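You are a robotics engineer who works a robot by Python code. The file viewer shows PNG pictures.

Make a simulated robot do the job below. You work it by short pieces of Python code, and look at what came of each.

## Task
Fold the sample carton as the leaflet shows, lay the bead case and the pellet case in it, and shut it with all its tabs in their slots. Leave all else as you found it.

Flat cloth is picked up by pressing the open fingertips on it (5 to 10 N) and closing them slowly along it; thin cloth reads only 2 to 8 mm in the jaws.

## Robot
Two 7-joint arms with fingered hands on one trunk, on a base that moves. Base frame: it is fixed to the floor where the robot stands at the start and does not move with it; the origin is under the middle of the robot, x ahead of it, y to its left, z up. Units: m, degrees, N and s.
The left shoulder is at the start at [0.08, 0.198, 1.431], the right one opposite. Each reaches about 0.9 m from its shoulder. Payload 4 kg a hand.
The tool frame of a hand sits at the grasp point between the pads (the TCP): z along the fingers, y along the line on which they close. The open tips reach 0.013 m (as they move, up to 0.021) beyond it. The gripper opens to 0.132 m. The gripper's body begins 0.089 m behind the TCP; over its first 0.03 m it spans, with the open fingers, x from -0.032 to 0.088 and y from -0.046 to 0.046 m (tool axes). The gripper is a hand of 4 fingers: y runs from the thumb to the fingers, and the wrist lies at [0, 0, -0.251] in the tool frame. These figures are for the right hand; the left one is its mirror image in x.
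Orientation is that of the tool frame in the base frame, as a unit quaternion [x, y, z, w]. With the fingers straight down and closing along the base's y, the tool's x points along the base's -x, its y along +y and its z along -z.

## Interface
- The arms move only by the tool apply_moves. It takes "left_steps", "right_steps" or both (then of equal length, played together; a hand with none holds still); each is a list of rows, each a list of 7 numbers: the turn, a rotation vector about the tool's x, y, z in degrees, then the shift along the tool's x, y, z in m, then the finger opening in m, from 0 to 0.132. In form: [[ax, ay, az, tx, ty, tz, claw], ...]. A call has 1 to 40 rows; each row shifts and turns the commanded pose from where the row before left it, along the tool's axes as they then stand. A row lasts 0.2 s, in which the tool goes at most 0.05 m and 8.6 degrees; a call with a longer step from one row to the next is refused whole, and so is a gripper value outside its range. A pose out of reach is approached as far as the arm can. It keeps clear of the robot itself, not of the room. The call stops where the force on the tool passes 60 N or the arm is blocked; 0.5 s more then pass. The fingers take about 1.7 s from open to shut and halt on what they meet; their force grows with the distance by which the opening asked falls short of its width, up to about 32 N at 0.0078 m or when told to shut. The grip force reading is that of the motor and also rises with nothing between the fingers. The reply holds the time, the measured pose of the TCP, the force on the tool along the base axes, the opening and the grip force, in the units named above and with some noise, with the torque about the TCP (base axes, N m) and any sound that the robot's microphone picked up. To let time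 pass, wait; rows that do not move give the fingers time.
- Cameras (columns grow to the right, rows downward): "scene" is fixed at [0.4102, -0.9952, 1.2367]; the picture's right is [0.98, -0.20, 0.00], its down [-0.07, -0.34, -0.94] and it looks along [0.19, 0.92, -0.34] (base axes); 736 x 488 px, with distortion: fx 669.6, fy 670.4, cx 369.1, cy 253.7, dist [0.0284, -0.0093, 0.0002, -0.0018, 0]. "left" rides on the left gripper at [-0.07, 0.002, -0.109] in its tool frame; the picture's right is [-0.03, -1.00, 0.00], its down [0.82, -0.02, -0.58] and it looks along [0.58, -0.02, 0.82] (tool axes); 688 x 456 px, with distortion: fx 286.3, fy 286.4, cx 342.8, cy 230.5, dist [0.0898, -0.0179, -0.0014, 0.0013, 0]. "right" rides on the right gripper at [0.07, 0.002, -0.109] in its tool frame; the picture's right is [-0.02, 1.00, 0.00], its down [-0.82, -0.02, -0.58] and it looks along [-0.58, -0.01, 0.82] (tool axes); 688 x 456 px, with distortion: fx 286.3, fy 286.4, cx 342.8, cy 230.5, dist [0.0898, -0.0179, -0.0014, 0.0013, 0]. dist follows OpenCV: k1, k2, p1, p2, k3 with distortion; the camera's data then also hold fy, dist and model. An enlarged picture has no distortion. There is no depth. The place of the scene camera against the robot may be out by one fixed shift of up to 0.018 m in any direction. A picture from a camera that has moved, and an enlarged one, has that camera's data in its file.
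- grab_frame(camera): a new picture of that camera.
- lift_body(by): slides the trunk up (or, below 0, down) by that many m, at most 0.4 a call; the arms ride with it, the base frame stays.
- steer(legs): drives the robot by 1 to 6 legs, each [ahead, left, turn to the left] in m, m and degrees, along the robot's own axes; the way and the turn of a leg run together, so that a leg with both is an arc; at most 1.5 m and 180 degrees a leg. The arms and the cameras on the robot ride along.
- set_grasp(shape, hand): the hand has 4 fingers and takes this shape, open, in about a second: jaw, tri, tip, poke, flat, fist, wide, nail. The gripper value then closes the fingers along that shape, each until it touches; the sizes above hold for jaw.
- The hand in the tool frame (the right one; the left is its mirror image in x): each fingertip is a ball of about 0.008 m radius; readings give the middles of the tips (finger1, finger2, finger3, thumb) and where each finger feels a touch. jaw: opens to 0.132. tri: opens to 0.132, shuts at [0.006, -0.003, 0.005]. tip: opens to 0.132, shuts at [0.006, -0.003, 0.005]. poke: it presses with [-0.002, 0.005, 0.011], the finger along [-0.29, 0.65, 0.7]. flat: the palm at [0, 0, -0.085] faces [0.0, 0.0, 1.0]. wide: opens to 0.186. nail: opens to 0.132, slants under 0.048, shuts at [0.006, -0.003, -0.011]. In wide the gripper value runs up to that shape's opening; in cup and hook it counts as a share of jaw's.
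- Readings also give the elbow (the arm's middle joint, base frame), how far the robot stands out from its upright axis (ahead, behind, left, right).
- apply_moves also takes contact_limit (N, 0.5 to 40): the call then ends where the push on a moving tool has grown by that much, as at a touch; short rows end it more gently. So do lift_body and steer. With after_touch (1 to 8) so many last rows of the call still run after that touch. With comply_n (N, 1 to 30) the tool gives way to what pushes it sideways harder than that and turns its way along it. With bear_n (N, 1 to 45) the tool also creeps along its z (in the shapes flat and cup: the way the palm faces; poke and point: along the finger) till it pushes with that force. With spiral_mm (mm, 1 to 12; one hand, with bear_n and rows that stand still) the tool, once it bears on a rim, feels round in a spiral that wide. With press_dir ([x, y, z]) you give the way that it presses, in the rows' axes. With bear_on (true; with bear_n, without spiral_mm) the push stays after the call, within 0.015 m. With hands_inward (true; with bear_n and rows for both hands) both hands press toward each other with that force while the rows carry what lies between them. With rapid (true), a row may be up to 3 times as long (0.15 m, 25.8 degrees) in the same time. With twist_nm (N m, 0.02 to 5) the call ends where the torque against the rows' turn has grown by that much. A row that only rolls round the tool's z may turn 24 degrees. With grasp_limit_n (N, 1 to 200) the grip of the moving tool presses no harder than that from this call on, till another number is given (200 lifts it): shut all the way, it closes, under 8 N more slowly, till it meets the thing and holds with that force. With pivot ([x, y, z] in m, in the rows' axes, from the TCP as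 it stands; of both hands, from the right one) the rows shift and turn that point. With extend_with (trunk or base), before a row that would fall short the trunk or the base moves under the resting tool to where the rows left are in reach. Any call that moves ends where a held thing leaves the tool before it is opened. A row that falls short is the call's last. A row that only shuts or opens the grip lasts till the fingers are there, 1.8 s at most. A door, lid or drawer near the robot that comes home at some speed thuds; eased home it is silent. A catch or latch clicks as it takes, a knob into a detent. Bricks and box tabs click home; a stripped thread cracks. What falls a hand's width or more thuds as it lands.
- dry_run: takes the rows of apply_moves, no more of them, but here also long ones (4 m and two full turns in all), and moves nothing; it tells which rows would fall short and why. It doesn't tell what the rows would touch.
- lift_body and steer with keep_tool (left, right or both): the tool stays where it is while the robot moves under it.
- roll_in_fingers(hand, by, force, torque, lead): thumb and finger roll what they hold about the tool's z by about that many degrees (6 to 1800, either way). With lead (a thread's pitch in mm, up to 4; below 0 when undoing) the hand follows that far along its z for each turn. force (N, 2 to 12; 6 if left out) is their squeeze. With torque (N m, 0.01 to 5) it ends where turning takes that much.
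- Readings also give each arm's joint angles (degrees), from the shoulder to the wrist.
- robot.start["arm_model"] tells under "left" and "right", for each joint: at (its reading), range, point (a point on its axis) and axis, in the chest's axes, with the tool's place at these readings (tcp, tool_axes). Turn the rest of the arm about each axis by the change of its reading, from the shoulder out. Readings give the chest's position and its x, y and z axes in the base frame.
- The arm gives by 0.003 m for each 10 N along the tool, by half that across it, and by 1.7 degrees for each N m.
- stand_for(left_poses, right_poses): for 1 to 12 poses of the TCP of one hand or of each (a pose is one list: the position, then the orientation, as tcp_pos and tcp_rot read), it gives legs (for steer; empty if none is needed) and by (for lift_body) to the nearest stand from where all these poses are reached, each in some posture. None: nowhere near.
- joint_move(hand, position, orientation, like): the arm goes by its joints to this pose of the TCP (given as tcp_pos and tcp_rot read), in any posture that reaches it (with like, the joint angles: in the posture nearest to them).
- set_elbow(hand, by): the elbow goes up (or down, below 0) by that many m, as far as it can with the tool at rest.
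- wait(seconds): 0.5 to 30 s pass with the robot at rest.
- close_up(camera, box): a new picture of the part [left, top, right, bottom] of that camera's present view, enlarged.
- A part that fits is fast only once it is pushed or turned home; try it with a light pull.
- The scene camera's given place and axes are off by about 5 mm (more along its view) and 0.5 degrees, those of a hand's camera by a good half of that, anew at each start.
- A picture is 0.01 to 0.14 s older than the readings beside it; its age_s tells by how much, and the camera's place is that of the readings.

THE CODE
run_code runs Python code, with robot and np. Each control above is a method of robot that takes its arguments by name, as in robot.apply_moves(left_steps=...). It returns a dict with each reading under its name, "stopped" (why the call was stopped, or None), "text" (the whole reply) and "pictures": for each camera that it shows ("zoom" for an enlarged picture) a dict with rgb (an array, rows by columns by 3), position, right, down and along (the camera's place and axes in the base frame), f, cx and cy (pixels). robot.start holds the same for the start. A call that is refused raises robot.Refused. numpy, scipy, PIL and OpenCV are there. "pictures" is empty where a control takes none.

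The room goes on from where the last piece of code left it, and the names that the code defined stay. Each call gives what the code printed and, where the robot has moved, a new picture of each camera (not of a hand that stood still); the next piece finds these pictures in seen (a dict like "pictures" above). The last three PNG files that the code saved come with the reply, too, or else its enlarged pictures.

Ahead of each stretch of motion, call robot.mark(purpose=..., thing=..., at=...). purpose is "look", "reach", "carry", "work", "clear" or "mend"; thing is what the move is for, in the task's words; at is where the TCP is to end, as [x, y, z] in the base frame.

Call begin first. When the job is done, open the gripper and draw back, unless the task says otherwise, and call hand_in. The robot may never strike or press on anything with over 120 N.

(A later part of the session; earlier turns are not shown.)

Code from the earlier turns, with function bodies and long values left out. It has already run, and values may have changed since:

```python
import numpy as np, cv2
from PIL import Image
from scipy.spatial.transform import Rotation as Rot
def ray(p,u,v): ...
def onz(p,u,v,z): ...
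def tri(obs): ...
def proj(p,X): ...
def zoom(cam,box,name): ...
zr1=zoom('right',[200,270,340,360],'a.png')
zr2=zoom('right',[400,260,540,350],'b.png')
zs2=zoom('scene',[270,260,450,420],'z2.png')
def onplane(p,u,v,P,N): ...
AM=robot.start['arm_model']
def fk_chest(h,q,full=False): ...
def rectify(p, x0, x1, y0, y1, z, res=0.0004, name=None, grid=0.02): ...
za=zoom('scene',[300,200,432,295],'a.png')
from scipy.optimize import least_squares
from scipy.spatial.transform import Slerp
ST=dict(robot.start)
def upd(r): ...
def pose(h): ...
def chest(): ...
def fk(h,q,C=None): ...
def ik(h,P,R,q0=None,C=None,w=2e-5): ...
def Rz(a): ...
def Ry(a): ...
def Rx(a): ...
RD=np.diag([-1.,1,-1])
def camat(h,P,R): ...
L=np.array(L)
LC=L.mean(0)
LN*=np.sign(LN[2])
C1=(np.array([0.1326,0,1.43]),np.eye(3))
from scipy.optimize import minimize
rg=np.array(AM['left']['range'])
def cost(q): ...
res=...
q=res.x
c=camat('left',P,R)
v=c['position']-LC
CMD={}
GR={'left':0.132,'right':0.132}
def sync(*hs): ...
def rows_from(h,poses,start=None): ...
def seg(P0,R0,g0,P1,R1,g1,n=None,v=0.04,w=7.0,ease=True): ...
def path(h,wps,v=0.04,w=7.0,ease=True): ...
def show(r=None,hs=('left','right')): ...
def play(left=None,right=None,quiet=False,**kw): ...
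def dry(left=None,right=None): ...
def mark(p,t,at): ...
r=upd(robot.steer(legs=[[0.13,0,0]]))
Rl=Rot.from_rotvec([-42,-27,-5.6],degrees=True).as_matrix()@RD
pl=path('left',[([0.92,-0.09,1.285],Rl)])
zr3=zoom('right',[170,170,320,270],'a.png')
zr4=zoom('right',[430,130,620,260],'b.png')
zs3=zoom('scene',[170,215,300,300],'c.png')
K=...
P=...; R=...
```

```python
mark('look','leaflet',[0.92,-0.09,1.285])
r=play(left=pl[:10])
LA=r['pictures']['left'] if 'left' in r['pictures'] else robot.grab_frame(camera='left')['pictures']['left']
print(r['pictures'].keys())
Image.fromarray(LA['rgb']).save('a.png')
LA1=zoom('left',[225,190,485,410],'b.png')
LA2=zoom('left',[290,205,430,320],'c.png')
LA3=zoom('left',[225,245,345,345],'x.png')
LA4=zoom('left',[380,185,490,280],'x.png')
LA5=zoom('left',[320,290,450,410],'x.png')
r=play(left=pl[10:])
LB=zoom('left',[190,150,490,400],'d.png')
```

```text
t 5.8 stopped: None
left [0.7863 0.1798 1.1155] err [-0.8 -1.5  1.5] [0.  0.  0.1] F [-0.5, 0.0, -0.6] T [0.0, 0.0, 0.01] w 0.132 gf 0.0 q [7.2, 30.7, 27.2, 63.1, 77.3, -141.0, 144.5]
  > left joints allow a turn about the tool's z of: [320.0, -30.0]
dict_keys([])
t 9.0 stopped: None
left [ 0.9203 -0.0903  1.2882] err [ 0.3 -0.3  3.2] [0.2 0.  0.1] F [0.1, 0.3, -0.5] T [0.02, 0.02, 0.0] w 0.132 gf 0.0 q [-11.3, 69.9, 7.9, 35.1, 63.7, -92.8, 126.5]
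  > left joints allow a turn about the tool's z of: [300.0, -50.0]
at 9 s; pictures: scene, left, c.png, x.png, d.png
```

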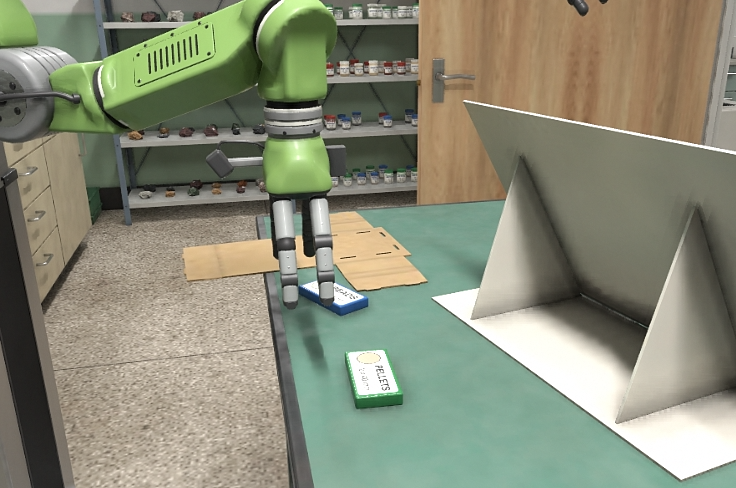

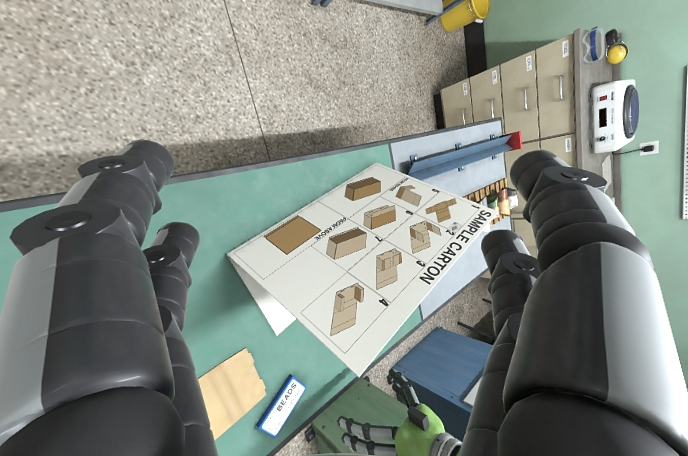

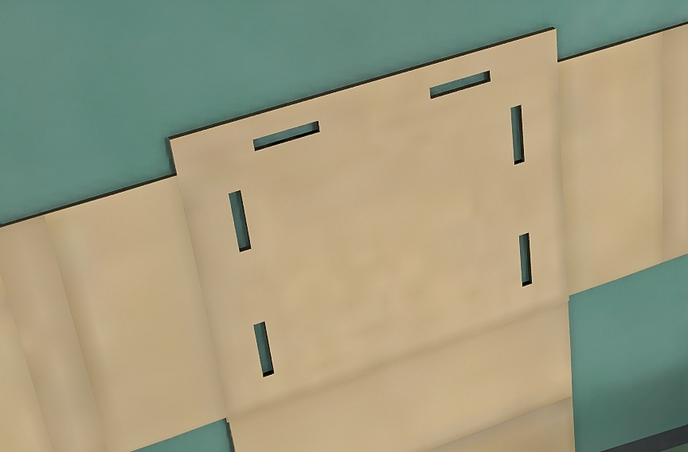

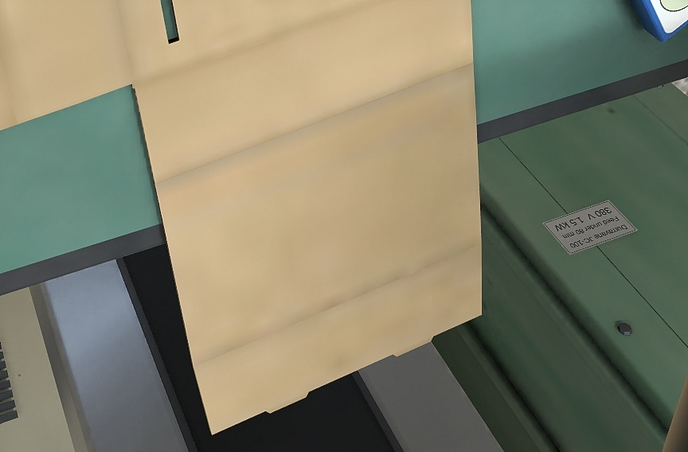

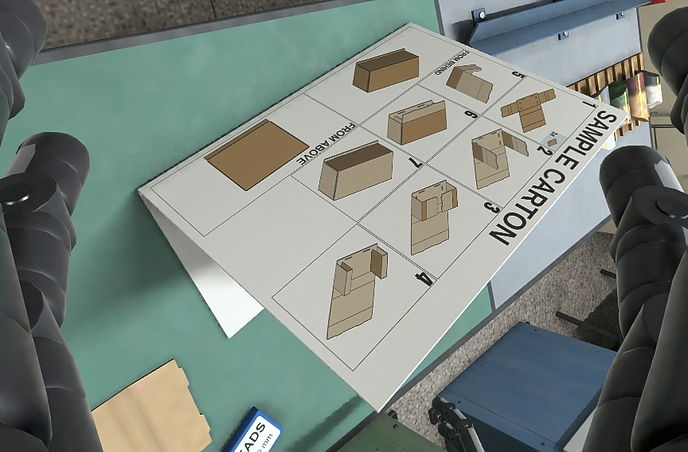

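```python
LBfull=seen['left']
# corners in LB picture: top-left(title start), top-right, bottom-right, bottom-left
cs=[(629,112),(379,412),(138,189),(411,22)]
dirs=np.array([ray(LB,u,v)[1] for u,v in cs])
def norm_xy(p,d): return np.stack([d@p['right']/(d@p['along']),d@p['down']/(d@p['along'])],-1)
Wd,Hd=2100,1550
Hm=cv2.getPerspectiveTransform(np.float32([[0,0],[Wd,0],[Wd,Hd],[0,Hd]]),np.float32(norm_xy(LB,dirs)))
gx,gy=np.meshgrid(np.arange(Wd),np.arange(Hd))
g=cv2.perspectiveTransform(np.stack([gx,gy],-1).reshape(-1,1,2).astype(np.float32),Hm).reshape(Hd,Wd,2)
acc=np.zeros((Hd,Wd,3));wt=np.zeros((Hd,Wd))
for u0 in (220,280,340,390):
    for v0 in (155,205,255,305):
        z=robot.close_up(camera='left',box=[u0,v0,u0+112,v0+74])['pictures']['zoom']
        U=(g[...,0]*z['f']+z['cx']).astype(np.float32);V=(g[...,1]*z['f']+z['cy']).astype(np.float32)
        m=np.clip(np.minimum(np.minimum(U,687-U),np.minimum(V,z['rgb'].shape[0]-1-V)),0,60)
        acc+=cv2.remap(z['rgb'],U,V,cv2.INTER_CUBIC)*m[...,None];wt+=m
LEAF=(acc/np.maximum(wt,1e-6)[...,None]).astype(np.uint8)
Image.fromarray(LEAF).resize((1400,1033),Image.LANCZOS).save('a.png')
Image.fromarray(LEAF[150:750,0:1100]).save('b.png')
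Image.fromarray(LEAF[150:750,1000:2100]).save('c.png')
```

```text
at 9 s; pictures: a.png, b.png, c.png
```

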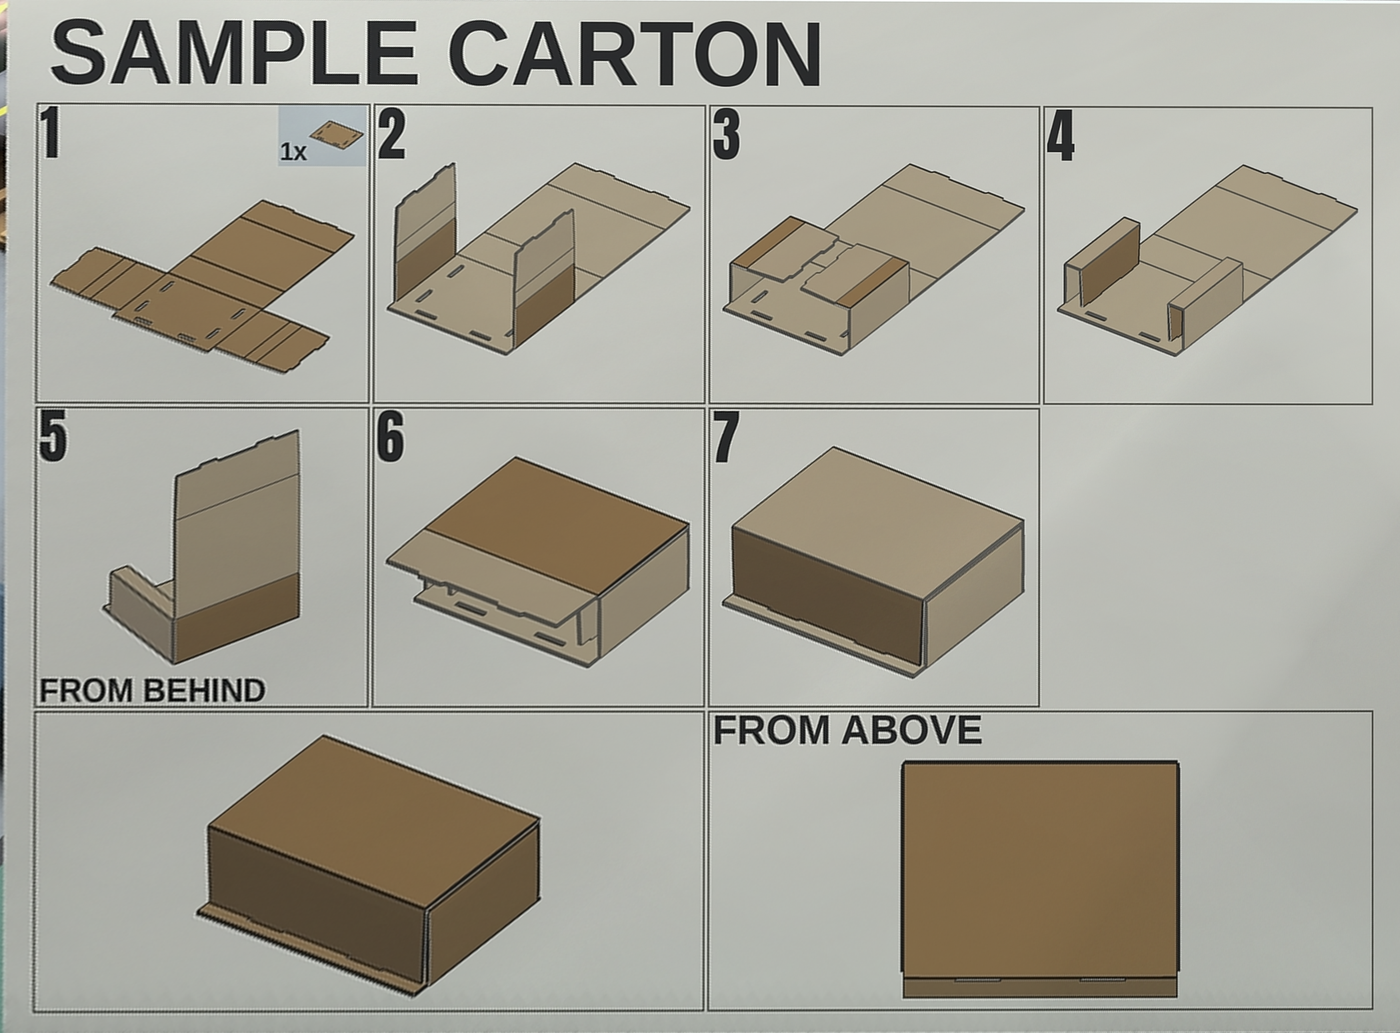

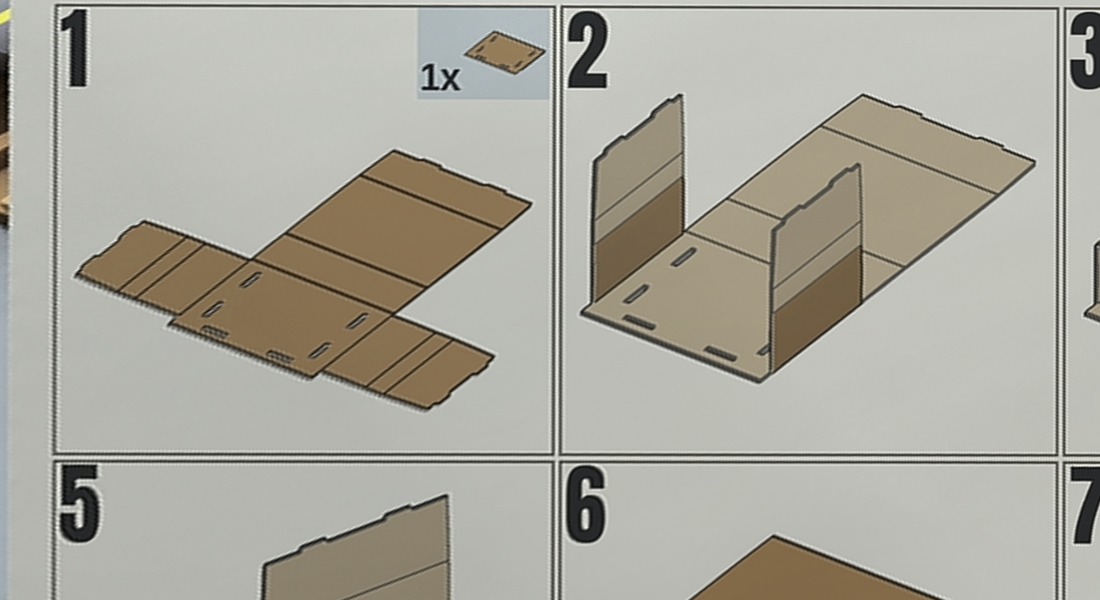

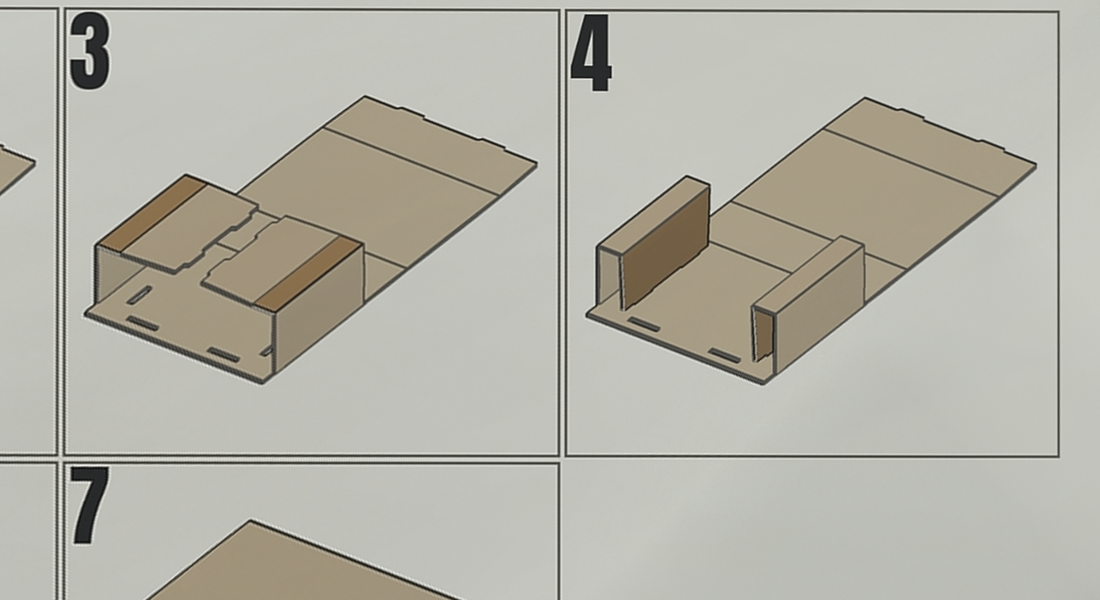

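```python
Image.fromarray(LA3['rgb']).save('a.png');Image.fromarray(LA4['rgb']).save('b.png')
LB2=zoom('left',[190,335,310,445],'c.png')
```

```text
at 9 s; pictures: a.png, b.png, c.png
```

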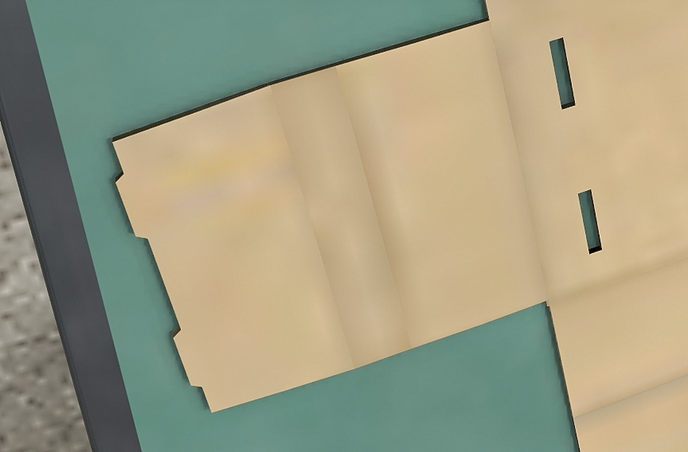

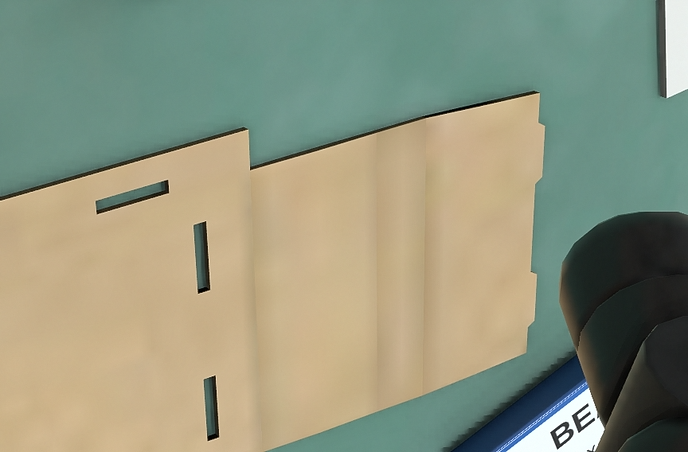

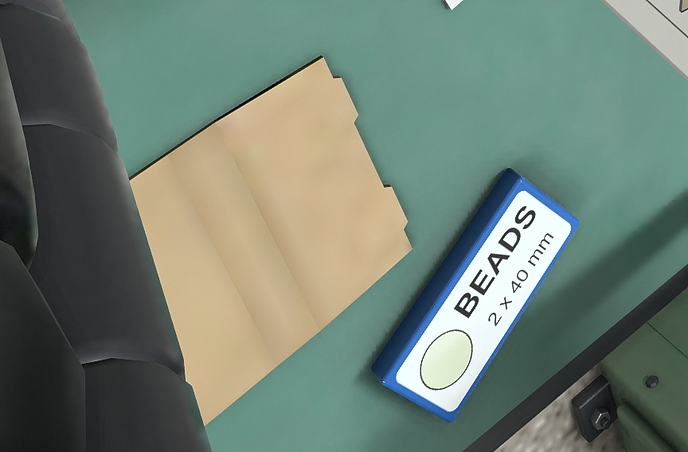

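```python
OB={
'lipL':[('s',za,447,138),('l',LA2,170,139)],
'lipR':[('s',za,599,278),('l',LA2,555,30),('l',LA4,248,130)],
'rootRF':[('s',za,556,285),('l',LA2,557,63)],
'rootRB':[('s',za,211,327),('l',LA2,569,297),('l',LB2,205,426)],
'rootLB':[('s',za,97,175),('l',LA2,227,418),('l',LA3,547,301)],
'farLB':[('s',za,40,85),('l',LA3,211,411)],
'farLF':[('s',za,311,58),('l',LA3,113,142)],
'farRF':[('s',za,683,415),('l',LA4,539,94),('l',LB2,323,58)],
'farRB':[('s',za,320,461),('l',LA4,526,353),('l',LB2,412,248)],
'sFL':[('s',za,452.7,176),('l',LA2,286.2,135.7)],
'sFR':[('s',za,521,240.5),('l',LA2,460,84.5)],
'sLF':[('s',za,352,165),('l',LA2,240,221)],
'sLB':[('s',za,185,183),('l',LA2,263.5,349.5)],
'sRF':[('s',za,457.5,272.5),('l',LA2,517.5,134.5)],
'sRB':[('s',za,275,294),('l',LA2,525.2,259.5)],
'b1':[('s',zs2,307,145),('r',zr2,151,277),('r',zr4,112,277),('l',LB2,580,222)],
'b2':[('s',zs2,393,114),('r',zr2,220,391),('r',zr4,168,414),('l',LB2,519,175)],
'b3':[('s',zs2,181,80),('r',zr4,579,79),('l',LB2,451,421)],
'b4':[('s',zs2,263,55),('r',zr4,591,252),('l',LB2,383,383)],
'pc':[('s',zs2,394,298),('r',zr1,470,265),('r',zr3,479,240)],
'p1':[('s',zs2,354,421),('r',zr1,99,187)],
'p2':[('s',zs2,498,408),('r',zr1,143,322)],
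'p3':[('s',zs2,322,279),('r',zr1,556,196),('r',zr3,584,132)],
'p4':[('s',zs2,449,268),('r',zr1,564,325),('r',zr3,595,337)],
'p1b':[('s',zs2,355,451),('r',zr1,118,141)],
'b1b':[('s',zs2,308,169),('r',zr2,137,232),('r',zr4,98,252)],
'endL':[('s',zs3,73,189),('l',LA5,212,434)],
'endR':[('s',zs3,96,373),('l',LA5,481,315)],
}
def corr(p,c):
    M=np.stack([p['right'],p['down'],p['along']],1); M2=M@Rot.from_rotvec(c[3:6]).as_matrix()
    d=dict(p); d.update(position=np.array(p['position'])+M@c[:3],right=M2[:,0],down=M2[:,1],along=M2[:,2]); return d
def BA(OB,extra=None,prior=None):
    names=list(OB); X0=np.array([tri([o[1:] for o in OB[k]])[0] for k in names])
    sig=np.r_[[0.012]*3,[0.009]*3,[0.003]*3,[0.005]*3,[0.003]*3,[0.005]*3]
    def f(x):
        cs={'s':x[:6],'l':x[6:12],'r':x[12:18]}; X=x[18:].reshape(-1,3); out=[x[:18]/sig]
        for k,Xk in zip(names,X):
            for c,p,u,v in OB[k]:
                out.append((proj(corr(p,cs[c]),Xk)[0]-[u,v])/p['f']/0.0013)
        if extra: out.append(extra(dict(zip(names,X)),cs))
        return np.concatenate(out)
    s_=least_squares(f,np.r_[np.zeros(18),X0.ravel()],loss='soft_l1',x_scale=0.003)
    x=s_.x; print('rms',np.sqrt(np.mean(s_.fun**2)))
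    return {'s':x[:6],'l':x[6:12],'r':x[12:18]},dict(zip(names,x[18:].reshape(-1,3)))
def ex(X,cs):
    ks=['lipL','lipR','rootRF','rootRB','rootLB','sFL','sFR','sLF','sLB','sRF','sRB']
    zz=np.array([X[k][2] for k in ks]); m=zz.mean()
    return np.r_[(zz-m)/0.0003,(X['p1b'][2]-m+0.003)/0.001,(X['b1b'][2]-m+0.003)/0.001]
CS,XP=BA(OB,ex)
print(CS)
for k,v in XP.items(): print(k,v)
```

```text
rms 1.5320140795939667
{'s': array([-0.0004,  0.0111, -0.0132,  0.0094, -0.0018,  0.0105]), 'l': array([ 0.0012, -0.0025,  0.0049, -0.001 , -0.0062, -0.0008]), 'r': array([ 0.002 ,  0.0014, -0.0012, -0.0026, -0.0026,  0.0058])}
lipL [0.6605 0.1387 0.8633]
lipR [ 0.6749 -0.0185  0.8633]
rootRF [ 0.6605 -0.02    0.8633]
rootRB [ 0.5458 -0.045   0.8633]
rootLB [0.5329 0.1273 0.8633]
farLB [0.5252 0.2431 0.8628]
farLF [0.6315 0.253  0.8636]
farRF [ 0.6685 -0.1346  0.8643]
farRB [ 0.5623 -0.1449  0.8636]
sFL [0.6527 0.0949 0.8633]
sFR [0.6595 0.023  0.8633]
sLF [0.6213 0.1153 0.8633]
sLB [0.5612 0.1098 0.8633]
sRF [ 0.6327 -0.003   0.8633]
sRB [ 0.5727 -0.0086  0.8633]
b1 [ 0.5256 -0.2202  0.8727]
b2 [ 0.5675 -0.1981  0.8723]
b3 [ 0.4804 -0.1339  0.8732]
b4 [ 0.5215 -0.1129  0.8735]
pc [ 0.5336 -0.3646  0.8737]
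p1 [ 0.5059 -0.4401  0.8729]
p2 [ 0.5533 -0.4429  0.8727]
p3 [ 0.5116 -0.3428  0.8732]
p4 [ 0.558  -0.3458  0.8724]
p1b [ 0.5056 -0.44    0.8606]
b1b [ 0.5259 -0.22    0.8604]
endL [0.3091 0.1033 0.8627]
endR [ 0.3232 -0.0502  0.8625]
at 9 s; pictures: none, as the robot has not moved
```

```python
OB['rootRB']=OB['rootRB'][:2]
CS,XP=BA(OB,ex)
print(CS)
ax_=(XP['sLF']-XP['sLB'])+(XP['sRF']-XP['sRB']); ay_=(XP['sLF']-XP['sRF'])+(XP['sLB']-XP['sRB'])
print(np.degrees(np.arctan2(ax_[1],ax_[0])),np.degrees(np.arctan2(-ay_[0],ay_[1])))
YAW=np.degrees(np.arctan2(-ay_[0],ay_[1])); O=(XP['sLF']+XP['sLB']+XP['sRF']+XP['sRB'])/4; ZT=O[2]-0.003; O[2]=ZT
print('O',O)
def toC(P): return (np.array(P)-O)@Rz(YAW)
def toW(p): return O+np.array(p)@Rz(YAW).T
for k,v in XP.items(): print(k,v,(toC(v)*1000).round(1))
def rectC(ps,x0,x1,y0,y1,z,res=0.00025,name=None,grid=0.01):
    xs=np.arange(x1,x0,-res); ys=np.arange(y1,y0,-res)
    X,Y=np.meshgrid(xs,ys,indexing='ij')
    P=toW(np.stack([X.ravel(),Y.ravel(),np.full(X.size,z)],1))
    acc=np.zeros(X.shape+(3,));wt=np.zeros(X.shape)
    for p in ps:
        uv=proj(p,P).reshape(X.shape+(2,)).astype(np.float32); U,V=uv[...,0],uv[...,1]
        m=np.clip(np.minimum(np.minimum(U,p['rgb'].shape[1]-1-U),np.minimum(V,p['rgb'].shape[0]-1-V)),0,30)
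        acc+=cv2.remap(p['rgb'],U,V,cv2.INTER_CUBIC)*m[...,None];wt+=m
    im=(acc/np.maximum(wt,1e-6)[...,None]).astype(np.uint8).copy()
    if grid:
        for x in np.arange(np.ceil(x0/grid),x1/grid):
            v=int((x1-x*grid)/res); cv2.line(im,(0,v),(12,v),(255,255,0),1); cv2.putText(im,str(int(round(x*grid*1000))),(14,v+4),0,0.35,(255,255,0))
            for y in np.arange(np.ceil(y0/grid),y1/grid): cv2.circle(im,(int((y1-y*grid)/res),v),1,(255,0,0),-1)
        for y in np.arange(np.ceil(y0/grid),y1/grid):
            u=int((y1-y*grid)/res); cv2.line(im,(u,0),(u,10),(255,255,0),1); cv2.putText(im,str(int(round(y*grid*1000))),(u-12,22),0,0.35,(255,255,0))
    if name: Image.fromarray(im).save(name)
    return im
im=rectC([corr(p,CS['l']) for p in (LA2,LA3,LA4)],-0.08,0.09,-0.21,0.21,0.003,res=0.00028,name='a.png')
im=rectC([corr(p,CS['l']) for p in (LA2,LA5)],-0.31,-0.02,-0.11,0.11,0.003,res=0.0003,name='b.png')
```

```text
rms 0.4081767326154964
{'s': array([ 0.0009,  0.014 , -0.0098,  0.0122, -0.003 ,  0.011 ]), 'l': array([-0.0004, -0.0012,  0.006 ,  0.0009, -0.002 , -0.0009]), 'r': array([ 0.0009,  0.0015, -0.001 , -0.0035, -0.0032,  0.0056])}
5.402725533366256 5.485993293306729
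O [0.5968 0.0532 0.8606]
lipL [0.6601 0.1386 0.8636] [71.1 78.9  3. ]
lipR [ 0.6745 -0.0185  0.8636] [ 70.5 -78.8   3. ]
rootRF [ 0.6602 -0.02    0.8636] [ 56.1 -78.9   3. ]
rootRB [ 0.5479 -0.0316  0.8636] [-56.8 -79.7   3. ]
rootLB [0.533  0.1269 0.8636] [-56.4  79.5   3. ]
farLB [0.5255 0.2423 0.8633] [-52.9 195.    2.7]
farLF [0.6314 0.2523 0.8643] [ 53.4 194.9   3.6]
farRF [ 0.6679 -0.1359  0.8638] [  52.7 -195.     3.2]
farRB [ 0.562  -0.1462  0.8634] [ -53.7 -195.2    2.8]
sFL [0.6523 0.0949 0.8636] [59.2 36.2  3. ]
sFR [0.6592 0.023  0.8636] [ 59.2 -36.    3. ]
sLF [0.621  0.1151 0.8636] [30.  59.3  3. ]
sLB [0.5612 0.1095 0.8636] [-30.   59.5   3. ]
sRF [ 0.6324 -0.0031  0.8636] [ 30.  -59.4   3. ]
sRB [ 0.5726 -0.0088  0.8636] [-30.  -59.4   3. ]
b1 [ 0.5258 -0.2216  0.873 ] [ -97.  -266.8   12.4]
b2 [ 0.5677 -0.1996  0.8726] [ -53.2 -248.8   12. ]
b3 [ 0.4807 -0.1355  0.8735] [-133.6 -176.7   12.8]
b4 [ 0.5218 -0.1145  0.8737] [ -90.7 -159.7   13.1]
pc [ 0.5338 -0.3658  0.874 ] [-102.8 -411.    13.4]
p1 [ 0.5062 -0.4413  0.8732] [-137.5 -483.6   12.6]
p2 [ 0.5533 -0.444   0.8732] [ -90.9 -490.8   12.6]
p3 [ 0.5118 -0.344   0.8735] [-122.6 -387.3   12.9]
p4 [ 0.5582 -0.347   0.8728] [ -76.7 -394.7   12.2]
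p1b [ 0.5058 -0.4411  0.861 ] [-137.8 -483.4    0.4]
b1b [ 0.5261 -0.2214  0.8607] [ -96.6 -266.6    0.1]
endL [0.31   0.1025 0.863 ] [-280.7   76.5    2.3]
endR [ 0.324  -0.0506  0.8629] [-281.5  -77.3    2.3]
at 9 s; pictures: a.png, b.png
```

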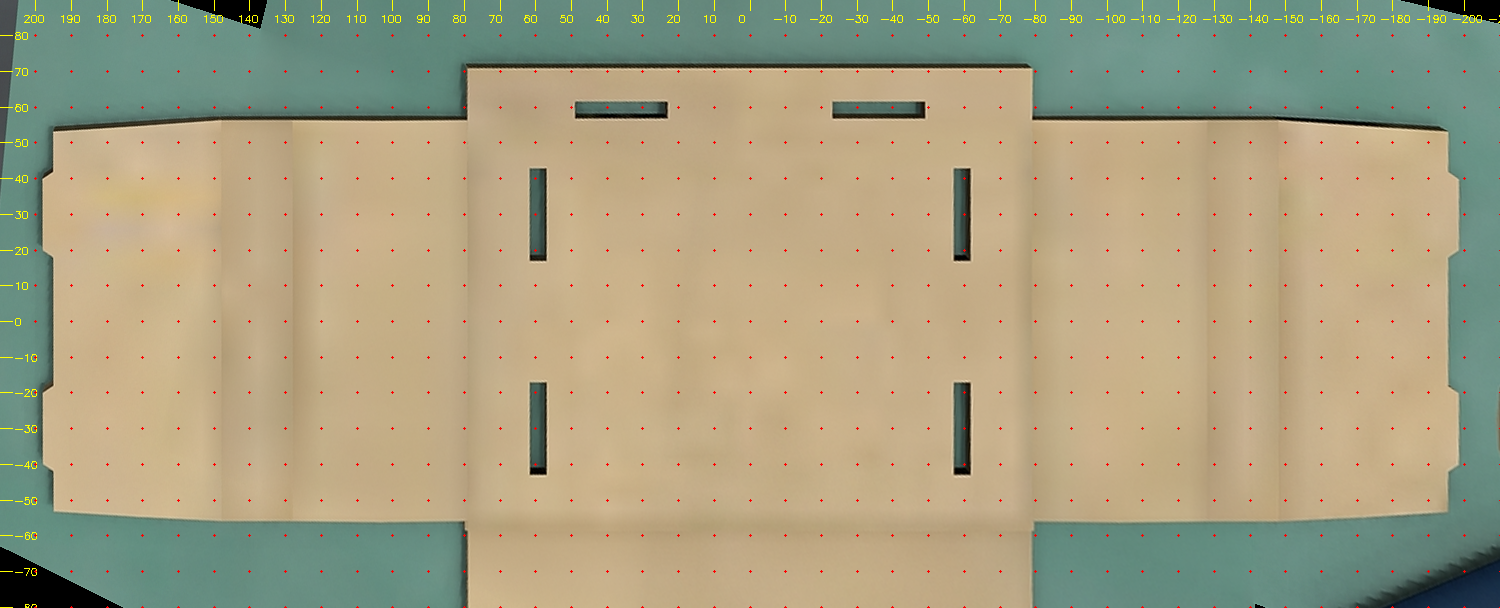

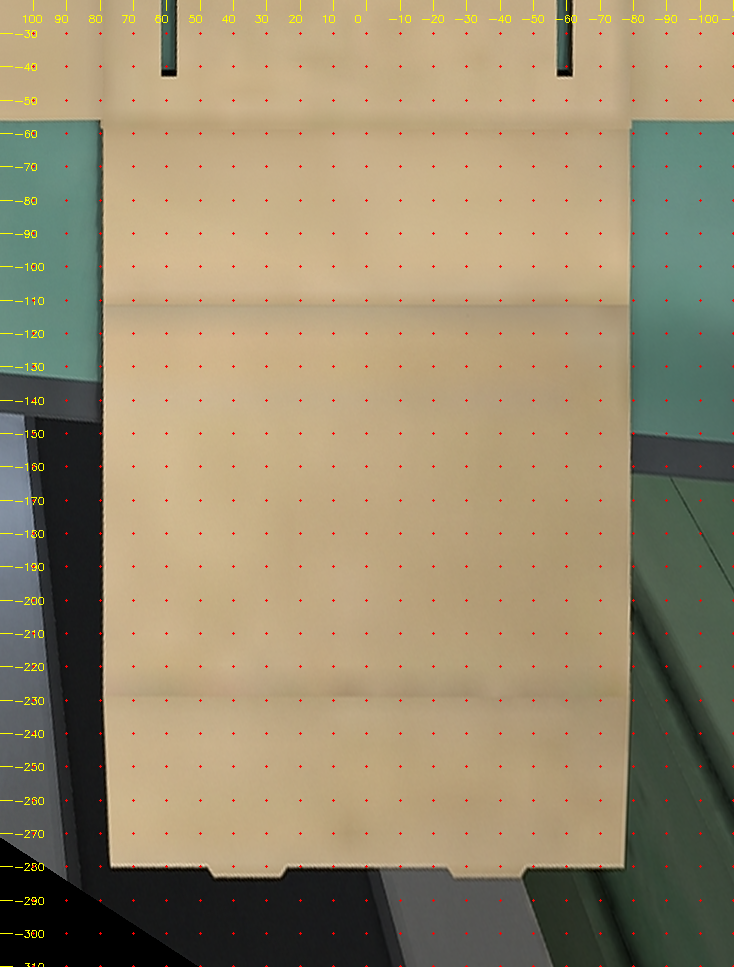

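```python
mark('reach','sample carton (left side flap)',toW([0,0.2,0.06]))
r=upd(robot.set_grasp(shape='nail',hand='left')); show(r); print(ST['left_fingertips'])
def RC(lean=0,pitch=0,yaw=0):
    # lean>0: wrist toward +y of carton ; pitch>0: wrist toward the robot
    return Rz(YAW)@Rx(-lean)@Ry(-pitch)@Rz(yaw)@RD
for p,ln in [((0,0.2,0.01),20),((0,0.09,0.11),0),((0,0.06,0.1),-30),((0,0.05,0.06),-50),((0,0.07,0.02),0)]:
    for yw,q0 in((0,[25,28,8,70,50,-135,114]),(180,[25,28,8,70,50,-135,-60]),(0,[25,28,8,70,-50,135,-60])):
        q,e=ik('left',toW(p),RC(ln,0,yw),q0); print(p,ln,yw,q.round(0),round(e,4))
for p,ln,pt in [((0,-0.03,0.01),-30,0),((0,-0.03,0.01),-30,20),((0,-0.2,0.01),-20,0),((0,-0.06,0.1),30,0),((0,-0.07,0.02),0,0)]:
    q,e=ik('right',toW(p),RC(ln,pt)); print(p,ln,q.round(0),round(e,4))
print('table left edge',onz(corr(LA3,CS['l']),40,50,ZT),onz(corr(LA3,CS['l']),140,445,ZT),onz(corr(LA3,CS['l']),3,130,ZT),onz(corr(LA3,CS['l']),90,445,ZT))
print('front edge',onz(corr(LA5,CS['l']),2,272,ZT),onz(corr(LA5,CS['l']),686,60,ZT),onz(corr(LA5,CS['l']),2,293,ZT),onz(corr(LA5,CS['l']),686,78,ZT))
```

```text
t 9.9 stopped: None
left [ 0.9203 -0.0901  1.2882] err [ 0.3 -0.1  3.2] [0.2 0.  0.1] F [0.5, 0.5, 0.0] T [0.01, 0.01, 0.05] w 0.132 gf 0.1 q [-11.3, 69.9, 7.9, 35.1, 63.7, -92.8, 126.5]
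right [ 0.4675 -0.3096  0.9632] err [-2.6 -1.3 -0.1] [ 0.1 -0.1 -0. ] F [0.3, -0.4, -0.1] T [0.01, 0.0, -0.03] w 0.1319 gf 0.0 q [23.5, -40.7, 59.9, 89.9, 54.0, -140.2, -59.5]
[[-0.0184, 0.0737, 0.0049], [0.018, 0.0735, 0.0048], [0.0181, -0.0739, 0.0048], [-0.0172, -0.0743, 0.0051]]
(0, 0.2, 0.01) 20 0 [  21.    4.    8.   86.   66. -129.  124.] 0.0
(0, 0.2, 0.01) 20 180 [  21.    4.    8.   87.   66. -129.  -56.] 0.0
(0, 0.2, 0.01) 20 0 [  33.    7.  -24.  101. -162.   93. -148.] 0.1168
(0, 0.09, 0.11) 0 0 [  -8.   -9.   40.   83.   62. -150.  166.] 0.0
(0, 0.09, 0.11) 0 180 [  -8.   -9.   39.   84.   63. -151.  -14.] 0.0
(0, 0.09, 0.11) 0 0 [  12.  -63.   93.   49. -162.   70. -130.] 0.1433
(0, 0.06, 0.1) -30 0 [ -28.   -9.   71.   29.   25. -135.  170.] 0.0001
(0, 0.06, 0.1) -30 180 [ -28.    2.   38.   63.   42. -159.    3.] 0.0
(0, 0.06, 0.1) -30 0 [ -28.    3.   34.   66.   79.  162. -139.] 0.0
(0, 0.05, 0.06) -50 0 [ -34.   11.   56.    4.    8. -125.  170.] 0.0255
(0, 0.05, 0.06) -50 180 [ -35.   26.    7.   52.   27. -155.   10.] 0.0
(0, 0.05, 0.06) -50 0 [ -35.   29.   -2.   58.   71.  157. -125.] 0.0
(0, 0.07, 0.02) 0 0 [ -11.    3.   10.   89.   46. -128.  152.] 0.0
(0, 0.07, 0.02) 0 180 [ -11.    3.   10.   90.   46. -128.  -28.] 0.0
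(0, 0.07, 0.02) 0 0 [  11.   -1.  -24.  110. -162.   75. -127.] 0.1544
(0, -0.03, 0.01) -30 [ -14.   -4.   36.   56.   61. -102.  -52.] 0.0
(0, -0.03, 0.01) -30 [-17. -20.  38.  72.  47. -75. -58.] 0.0
(0, -0.2, 0.01) -20 [   5.   -4.   38.   58.   58. -116.  -60.] 0.0
(0, -0.06, 0.1) 30 [ -40.   12.   40.   43.   31. -145.   -4.] 0.0
(0, -0.07, 0.02) 0 [ -25.   -1.   39.   57.   38. -116.  -32.] 0.0
table left edge [0.6631 0.2658 0.8606] [0.5176 0.266  0.8606] [0.6406 0.2804 0.8606] [0.5231 0.2803 0.8606]
front edge [0.4524 0.1903 0.8606] [ 0.4515 -0.1671  0.8606] [0.4409 0.1917 0.8606] [ 0.4394 -0.1689  0.8606]
at 10 s; pictures: scene
```

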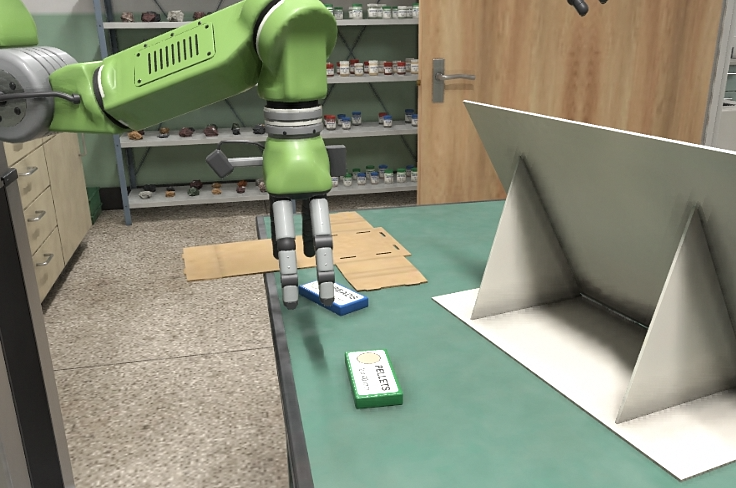

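```python
sync('right')
PL=toW([0,0.195,0.05]); RLn=RC(20,0,180)
# left: roll the way that lowers joint 7
P0,R0=CMD['left']
Rmid=RC(10,10,90); Rmid2=RC(10,10,-90)
for Rm in (Rmid,Rmid2):
    print(ik('left',toW([0.1,0.1,0.25]),Rm))
```

```text
(array([  12.9161,   91.3305,  -24.    ,    4.    ,   62.251 , -103.2714,
        170.    ]), 0.17960241894021606)
(array([   0.6104,    3.4882,   52.1718,   73.0545,   81.8634, -161.1922,
         82.9345]), 1.8459246772235957e-05)
at 10 s; pictures: none, as the robot has not moved
```

```python
def spline(h,wps,n=None,v=0.04,w=7.0):
    # smooth path through waypoints (P,R,g)
    from scipy.interpolate import PchipInterpolator
    from scipy.spatial.transform import RotationSpline
    Ps=[CMD[h][0]]+[np.array(x[0],float) for x in wps]; Rs=[CMD[h][1]]+[x[1] for x in wps]; gs=[GR[h]]+[x[2] for x in wps]
    dt=[max(np.linalg.norm(Ps[i+1]-Ps[i])/v,np.degrees(Rot.from_matrix(Rs[i+1]@Rs[i].T).magnitude())/w,abs(gs[i+1]-gs[i])/0.016,0.3) for i in range(len(wps))]
    T=np.r_[0,np.cumsum(dt)]
    fP=PchipInterpolator(T,np.array(Ps)); fg=PchipInterpolator(T,gs); fR=Slerp(T,Rot.from_matrix(np.array(Rs)))
    n0=n
    n=n or int(np.ceil(T[-1]*1.05))
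    while True:
        u=np.arange(1,n+1)/n; u=0.7*u+0.3*(3*u*u-2*u**3); tt=np.clip(u*T[-1],0,T[-1])
        out=[(fP(t),fR(t).as_matrix(),float(np.clip(fg(t),0,0.186))) for t in tt]
        rw=np.array(rows_from(h,out))
        if np.linalg.norm(rw[:,:3],axis=1).max()<8.5 and np.linalg.norm(rw[:,3:6],axis=1).max()<0.049: return out
        n+=1
pl=spline('left',[(toW([0.12,0.12,0.2]),RC(15,15,-90),0.09),(PL,RLn,0.04)])
PR=toW([0,-0.036,0.035])
pr=spline('right',[(toW([-0.03,-0.12,0.085]),RC(-22),0.03),(PR,RC(-30),0.0)],n=len(pl))
print(len(pl),len(pr))
dry(pl,pr)
q=ST['left_joint angles']
for P,R,g in pl[::3]:
    q,e=ik('left',P,R,q); print(P,q.round(0),round(e,4))
```

```text
27 27
every row is in reach
left fingertips at the last pose, as now bent (base frame): [[0.566, 0.173, 0.933], [0.602, 0.177, 0.933], [0.589, 0.315, 0.882], [0.553, 0.312, 0.882]]
right fingertips at the last pose, as now bent (base frame): [[0.576, 0.082, 0.929], [0.612, 0.086, 0.929], [0.624, -0.042, 0.855], [0.588, -0.045, 0.855]]
[ 0.9054 -0.0689  1.2702] [ -9.  64.  11.  40.  67. -99. 125.] 0.0
[0.8565 0.0018 1.2206] [  -4.   48.   20.   53.   74. -117.  119.] 0.0
[0.8036 0.0757 1.1663] [   1.   34.   25.   64.   81. -133.  108.] 0.0
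[0.752  0.1405 1.1122] [   5.   22.   27.   77.   81. -144.   91.] 0.0
[0.7065 0.183  1.0625] [   6.   13.   22.   92.   73. -143.   67.] 0.0
[0.6675 0.2075 1.0184] [  12.    8.   16.   97.   76. -141.   38.] 0.0
[0.6335 0.2271 0.9793] [  17.    6.   12.   98.   78. -141.   11.] 0.0
[0.6064 0.2401 0.9472] [  20.    6.    7.   98.   79. -142.  -13.] 0.0
[0.587  0.2463 0.9227] [  21.    7.    4.   97.   78. -143.  -32.] 0.0
at 10 s; pictures: scene
```

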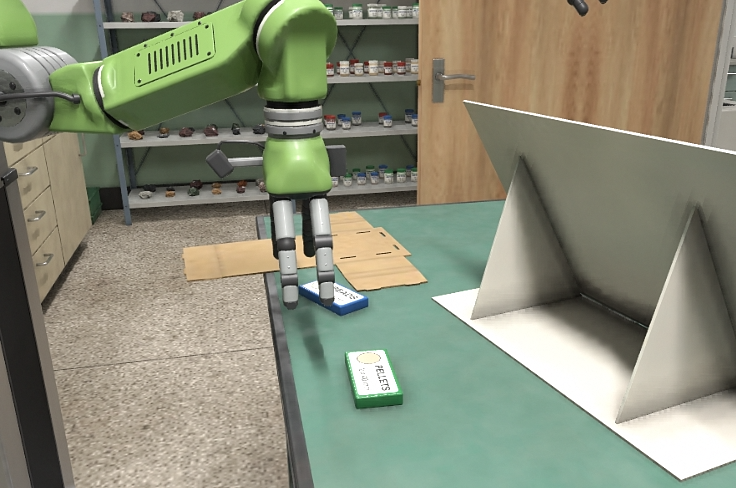

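```python
mark('reach','sample carton',PL)
r=play(pl,pr); print(ST['left_fingertips'],ST['right_fingertips'])
```

```text
t 16.5 stopped: None
left [0.576  0.2466 0.912 ] err [-2.2 -0.7  1.4] [-0.1 -0.2  0.2] F [-0.8, 0.3, 0.4] T [0.02, 0.0, -0.01] w 0.037 gf 0.0 q [20.5, 3.1, 8.5, 94.5, 76.1, -141.9, -43.0]
right [0.5997 0.0164 0.8962] err [-0.6 -1.   0.6] [-0.1  0.1 -0.1] F [-0.1, 0.4, 0.0] T [-0.03, 0.0, 0.0] w 0.0001 gf 31.7 q [-12.5, -8.7, 45.7, 54.0, 63.1, -105.6, -50.0]
  > left joints allow a turn about the tool's z of: [120.0, -220.0]
  > right joints allow a turn about the tool's z of: [240.0, -120.0]
[[-0.0183, 0.0282, -0.0103], [0.0172, 0.0283, -0.0112], [0.0182, -0.028, -0.0106], [-0.0186, -0.0284, -0.0112]] [[0.0174, 0.0034, 0.0041], [-0.0187, 0.0058, 0.0041], [-0.0186, -0.0037, 0.0041], [0.0179, -0.0054, 0.0041]]
at 17 s; pictures: scene, right, left
```

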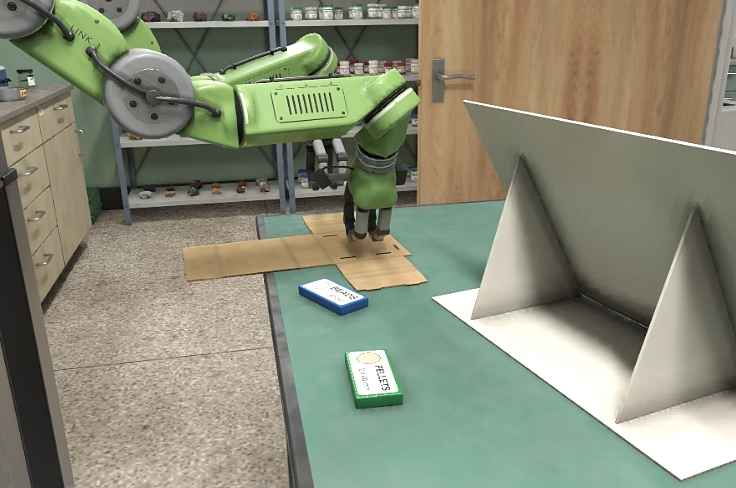

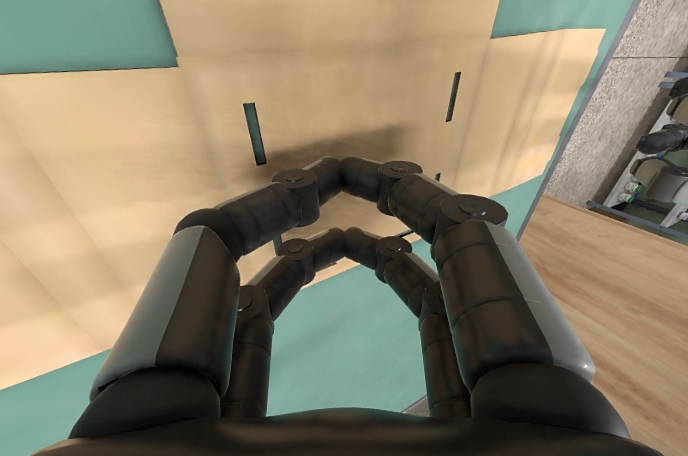

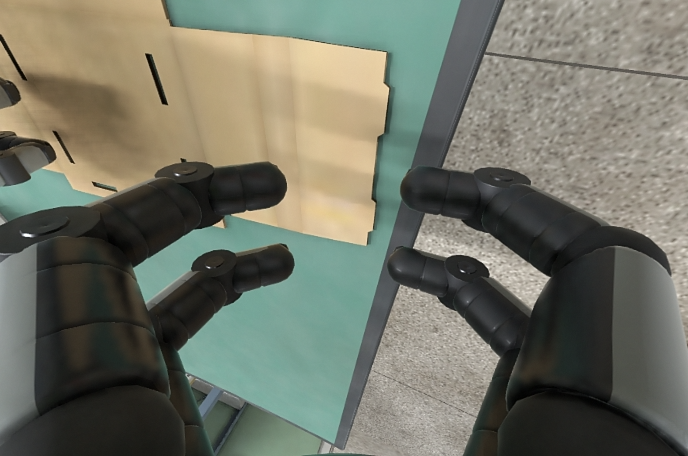

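```python
S2=dict(seen)
zn=zoom('left',[380,150,540,300],'a.png')
zn2=zoom('left',[150,150,310,300],'b.png')
zs=zoom('scene',[295,125,425,255],'c.png')
def onToolX(h,p,u,v,x):
    P,R=pose(h); o,d=ray(p,u,v); o=R.T@(o-P); d=R.T@d
    return o+d*(x-o[0])/d[0]
lc=corr(S2['left'],CS['l']); rc=corr(S2['right'],CS['r'])
P,R=pose('left'); print(proj(lc,P+np.array(ST['left_fingertips'])@R.T), proj(S2['left'],P+np.array(ST['left_fingertips'])@R.T))
P,R=pose('right'); print(proj(rc,P+np.array(ST['right_fingertips'])@R.T))
for nm,u,v,x in[('nearDIP',502,177,-0.029),('nearDIP',185,171,-0.029),('nearPIP',40,224,-0.030),('farDIP',467,266,0.007),('farDIP',213,260,0.007)]:
    print(nm,onToolX('left',lc,u,v,x)*1000)
for nm,u,v,x in[('nearDIP',400,167,0.029),('nearDIP',294,177,0.029),('nearPIP',473,208,0.030),('farDIP',391,244,-0.007),('farDIP',295,245,-0.007)]:
    print(nm,onToolX('right',rc,u,v,x)*1000)
```

```text
[[268.252  190.1385]
 [277.9895 264.9604]
 [407.3726 268.2229]
 [424.6968 193.9883]] [[270.6719 188.8758]
 [279.6041 260.4303]
 [402.9958 263.4444]
 [418.5575 192.4374]]
[[346.3797 173.433 ]
 [352.7572 240.2317]
 [333.8723 240.5238]
 [325.7717 172.9094]]
nearDIP [-29.     -48.3943 -19.0715]
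nearDIP [-29.     49.856 -19.967]
nearPIP [-30.      64.7049 -51.2334]
farDIP [  7.     -47.0457 -20.7421]
farDIP [  7.      49.9863 -20.0934]
nearDIP [ 29.      21.6481 -17.8296]
nearDIP [ 29.     -13.7931 -23.3   ]
nearPIP [ 30.      35.0193 -47.1708]
farDIP [ -7.      21.5925 -14.4132]
farDIP [ -7.     -19.4193 -13.543 ]
at 17 s; pictures: a.png, b.png, c.png
```

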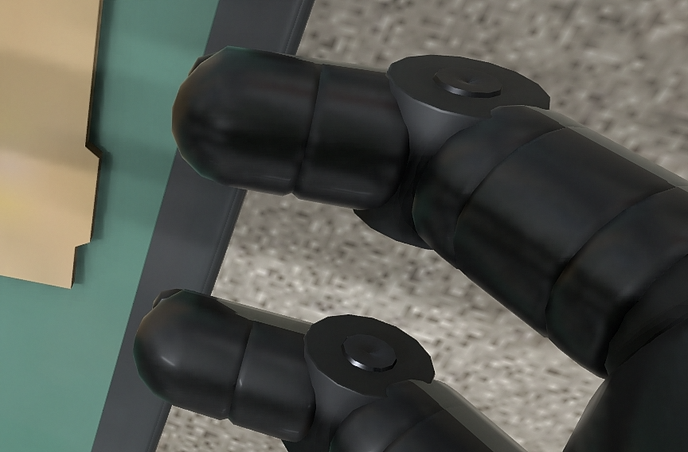

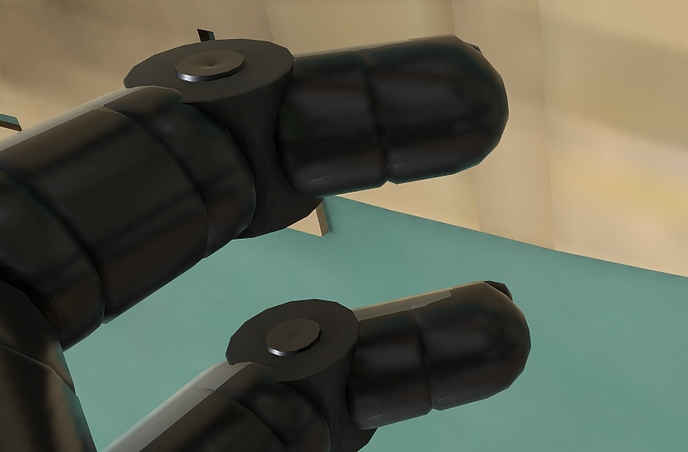

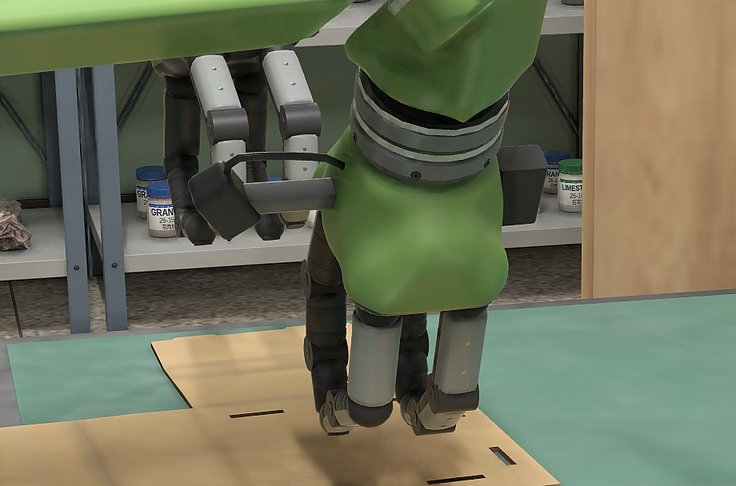

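```python
mark('reach','sample carton (base)',toW([0,-0.036,0.0165]))
r=play(right=path('right',[(toW([0,-0.036,0.012]),None,None,5)],ease=False),contact_limit=2.5)
print(toC(pose('right')[0]),ST['right_fingertips'])
```

```text
t 18.3 stopped: stopped in row 5 (right hand): the force on the tool changed by as much as was asked; the commanded pose now lies on the row's line, as far along as the tool got
right [0.5994 0.0176 0.8777] err [-0.9  0.2  5.1] [-0.1  0.1 -0.1] F [0.5, -0.3, 0.8] T [0.01, 0.02, 0.0] w 0.0001 gf 32.1 q [-12.4, -6.9, 42.6, 52.3, 61.7, -102.2, -53.1]
  > right joints allow a turn about the tool's z of: [240.0, -120.0]
  > stopped in row 5 (right hand): the force on the tool changed by as much as was asked; the commanded pose now lies on the row's line, as far along as the tool got
[-0.0008 -0.0357  0.0171] [[0.0174, 0.0034, 0.0041], [-0.0187, 0.0058, 0.0041], [-0.0186, -0.0037, 0.0041], [0.0179, -0.0054, 0.0041]]
at 18 s; pictures: scene, right
```

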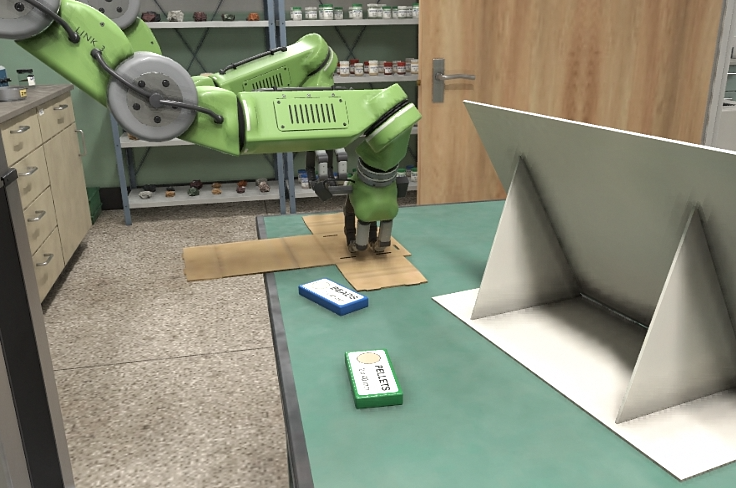

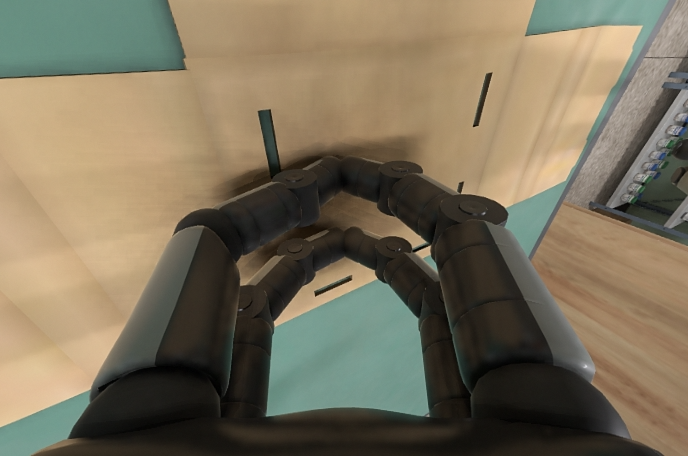

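```python
def pdir(h,d=(0,0,-1)): return [float(x) for x in CMD[h][1].T@np.array(d,float)]
CMD['right']=(CMD['right'][0],RC(-30))
P=CMD['right'][0]+[0,0.058,0]
mark('work','sample carton (slide its flap over the edge)',P)
r=play(right=path('right',[(P,None,None,7)]),bear_n=4,press_dir=pdir('right'),bear_on=True)
```

```text
t 20.1 stopped: None
right [0.6006 0.0744 0.8772] err [ 1.2 -1.2 -0.5] [-0.1  0.2  0. ] F [0.5, -1.9, 3.9] T [-0.01, 0.05, 0.06] w 0.0001 gf 32.0 q [-20.0, -2.2, 40.2, 49.2, 58.5, -96.3, -49.5]
  > right_still pressing with: 4
  > right joints allow a turn about the tool's z of: [230.0, -120.0]
at 20 s; pictures: scene, right
```

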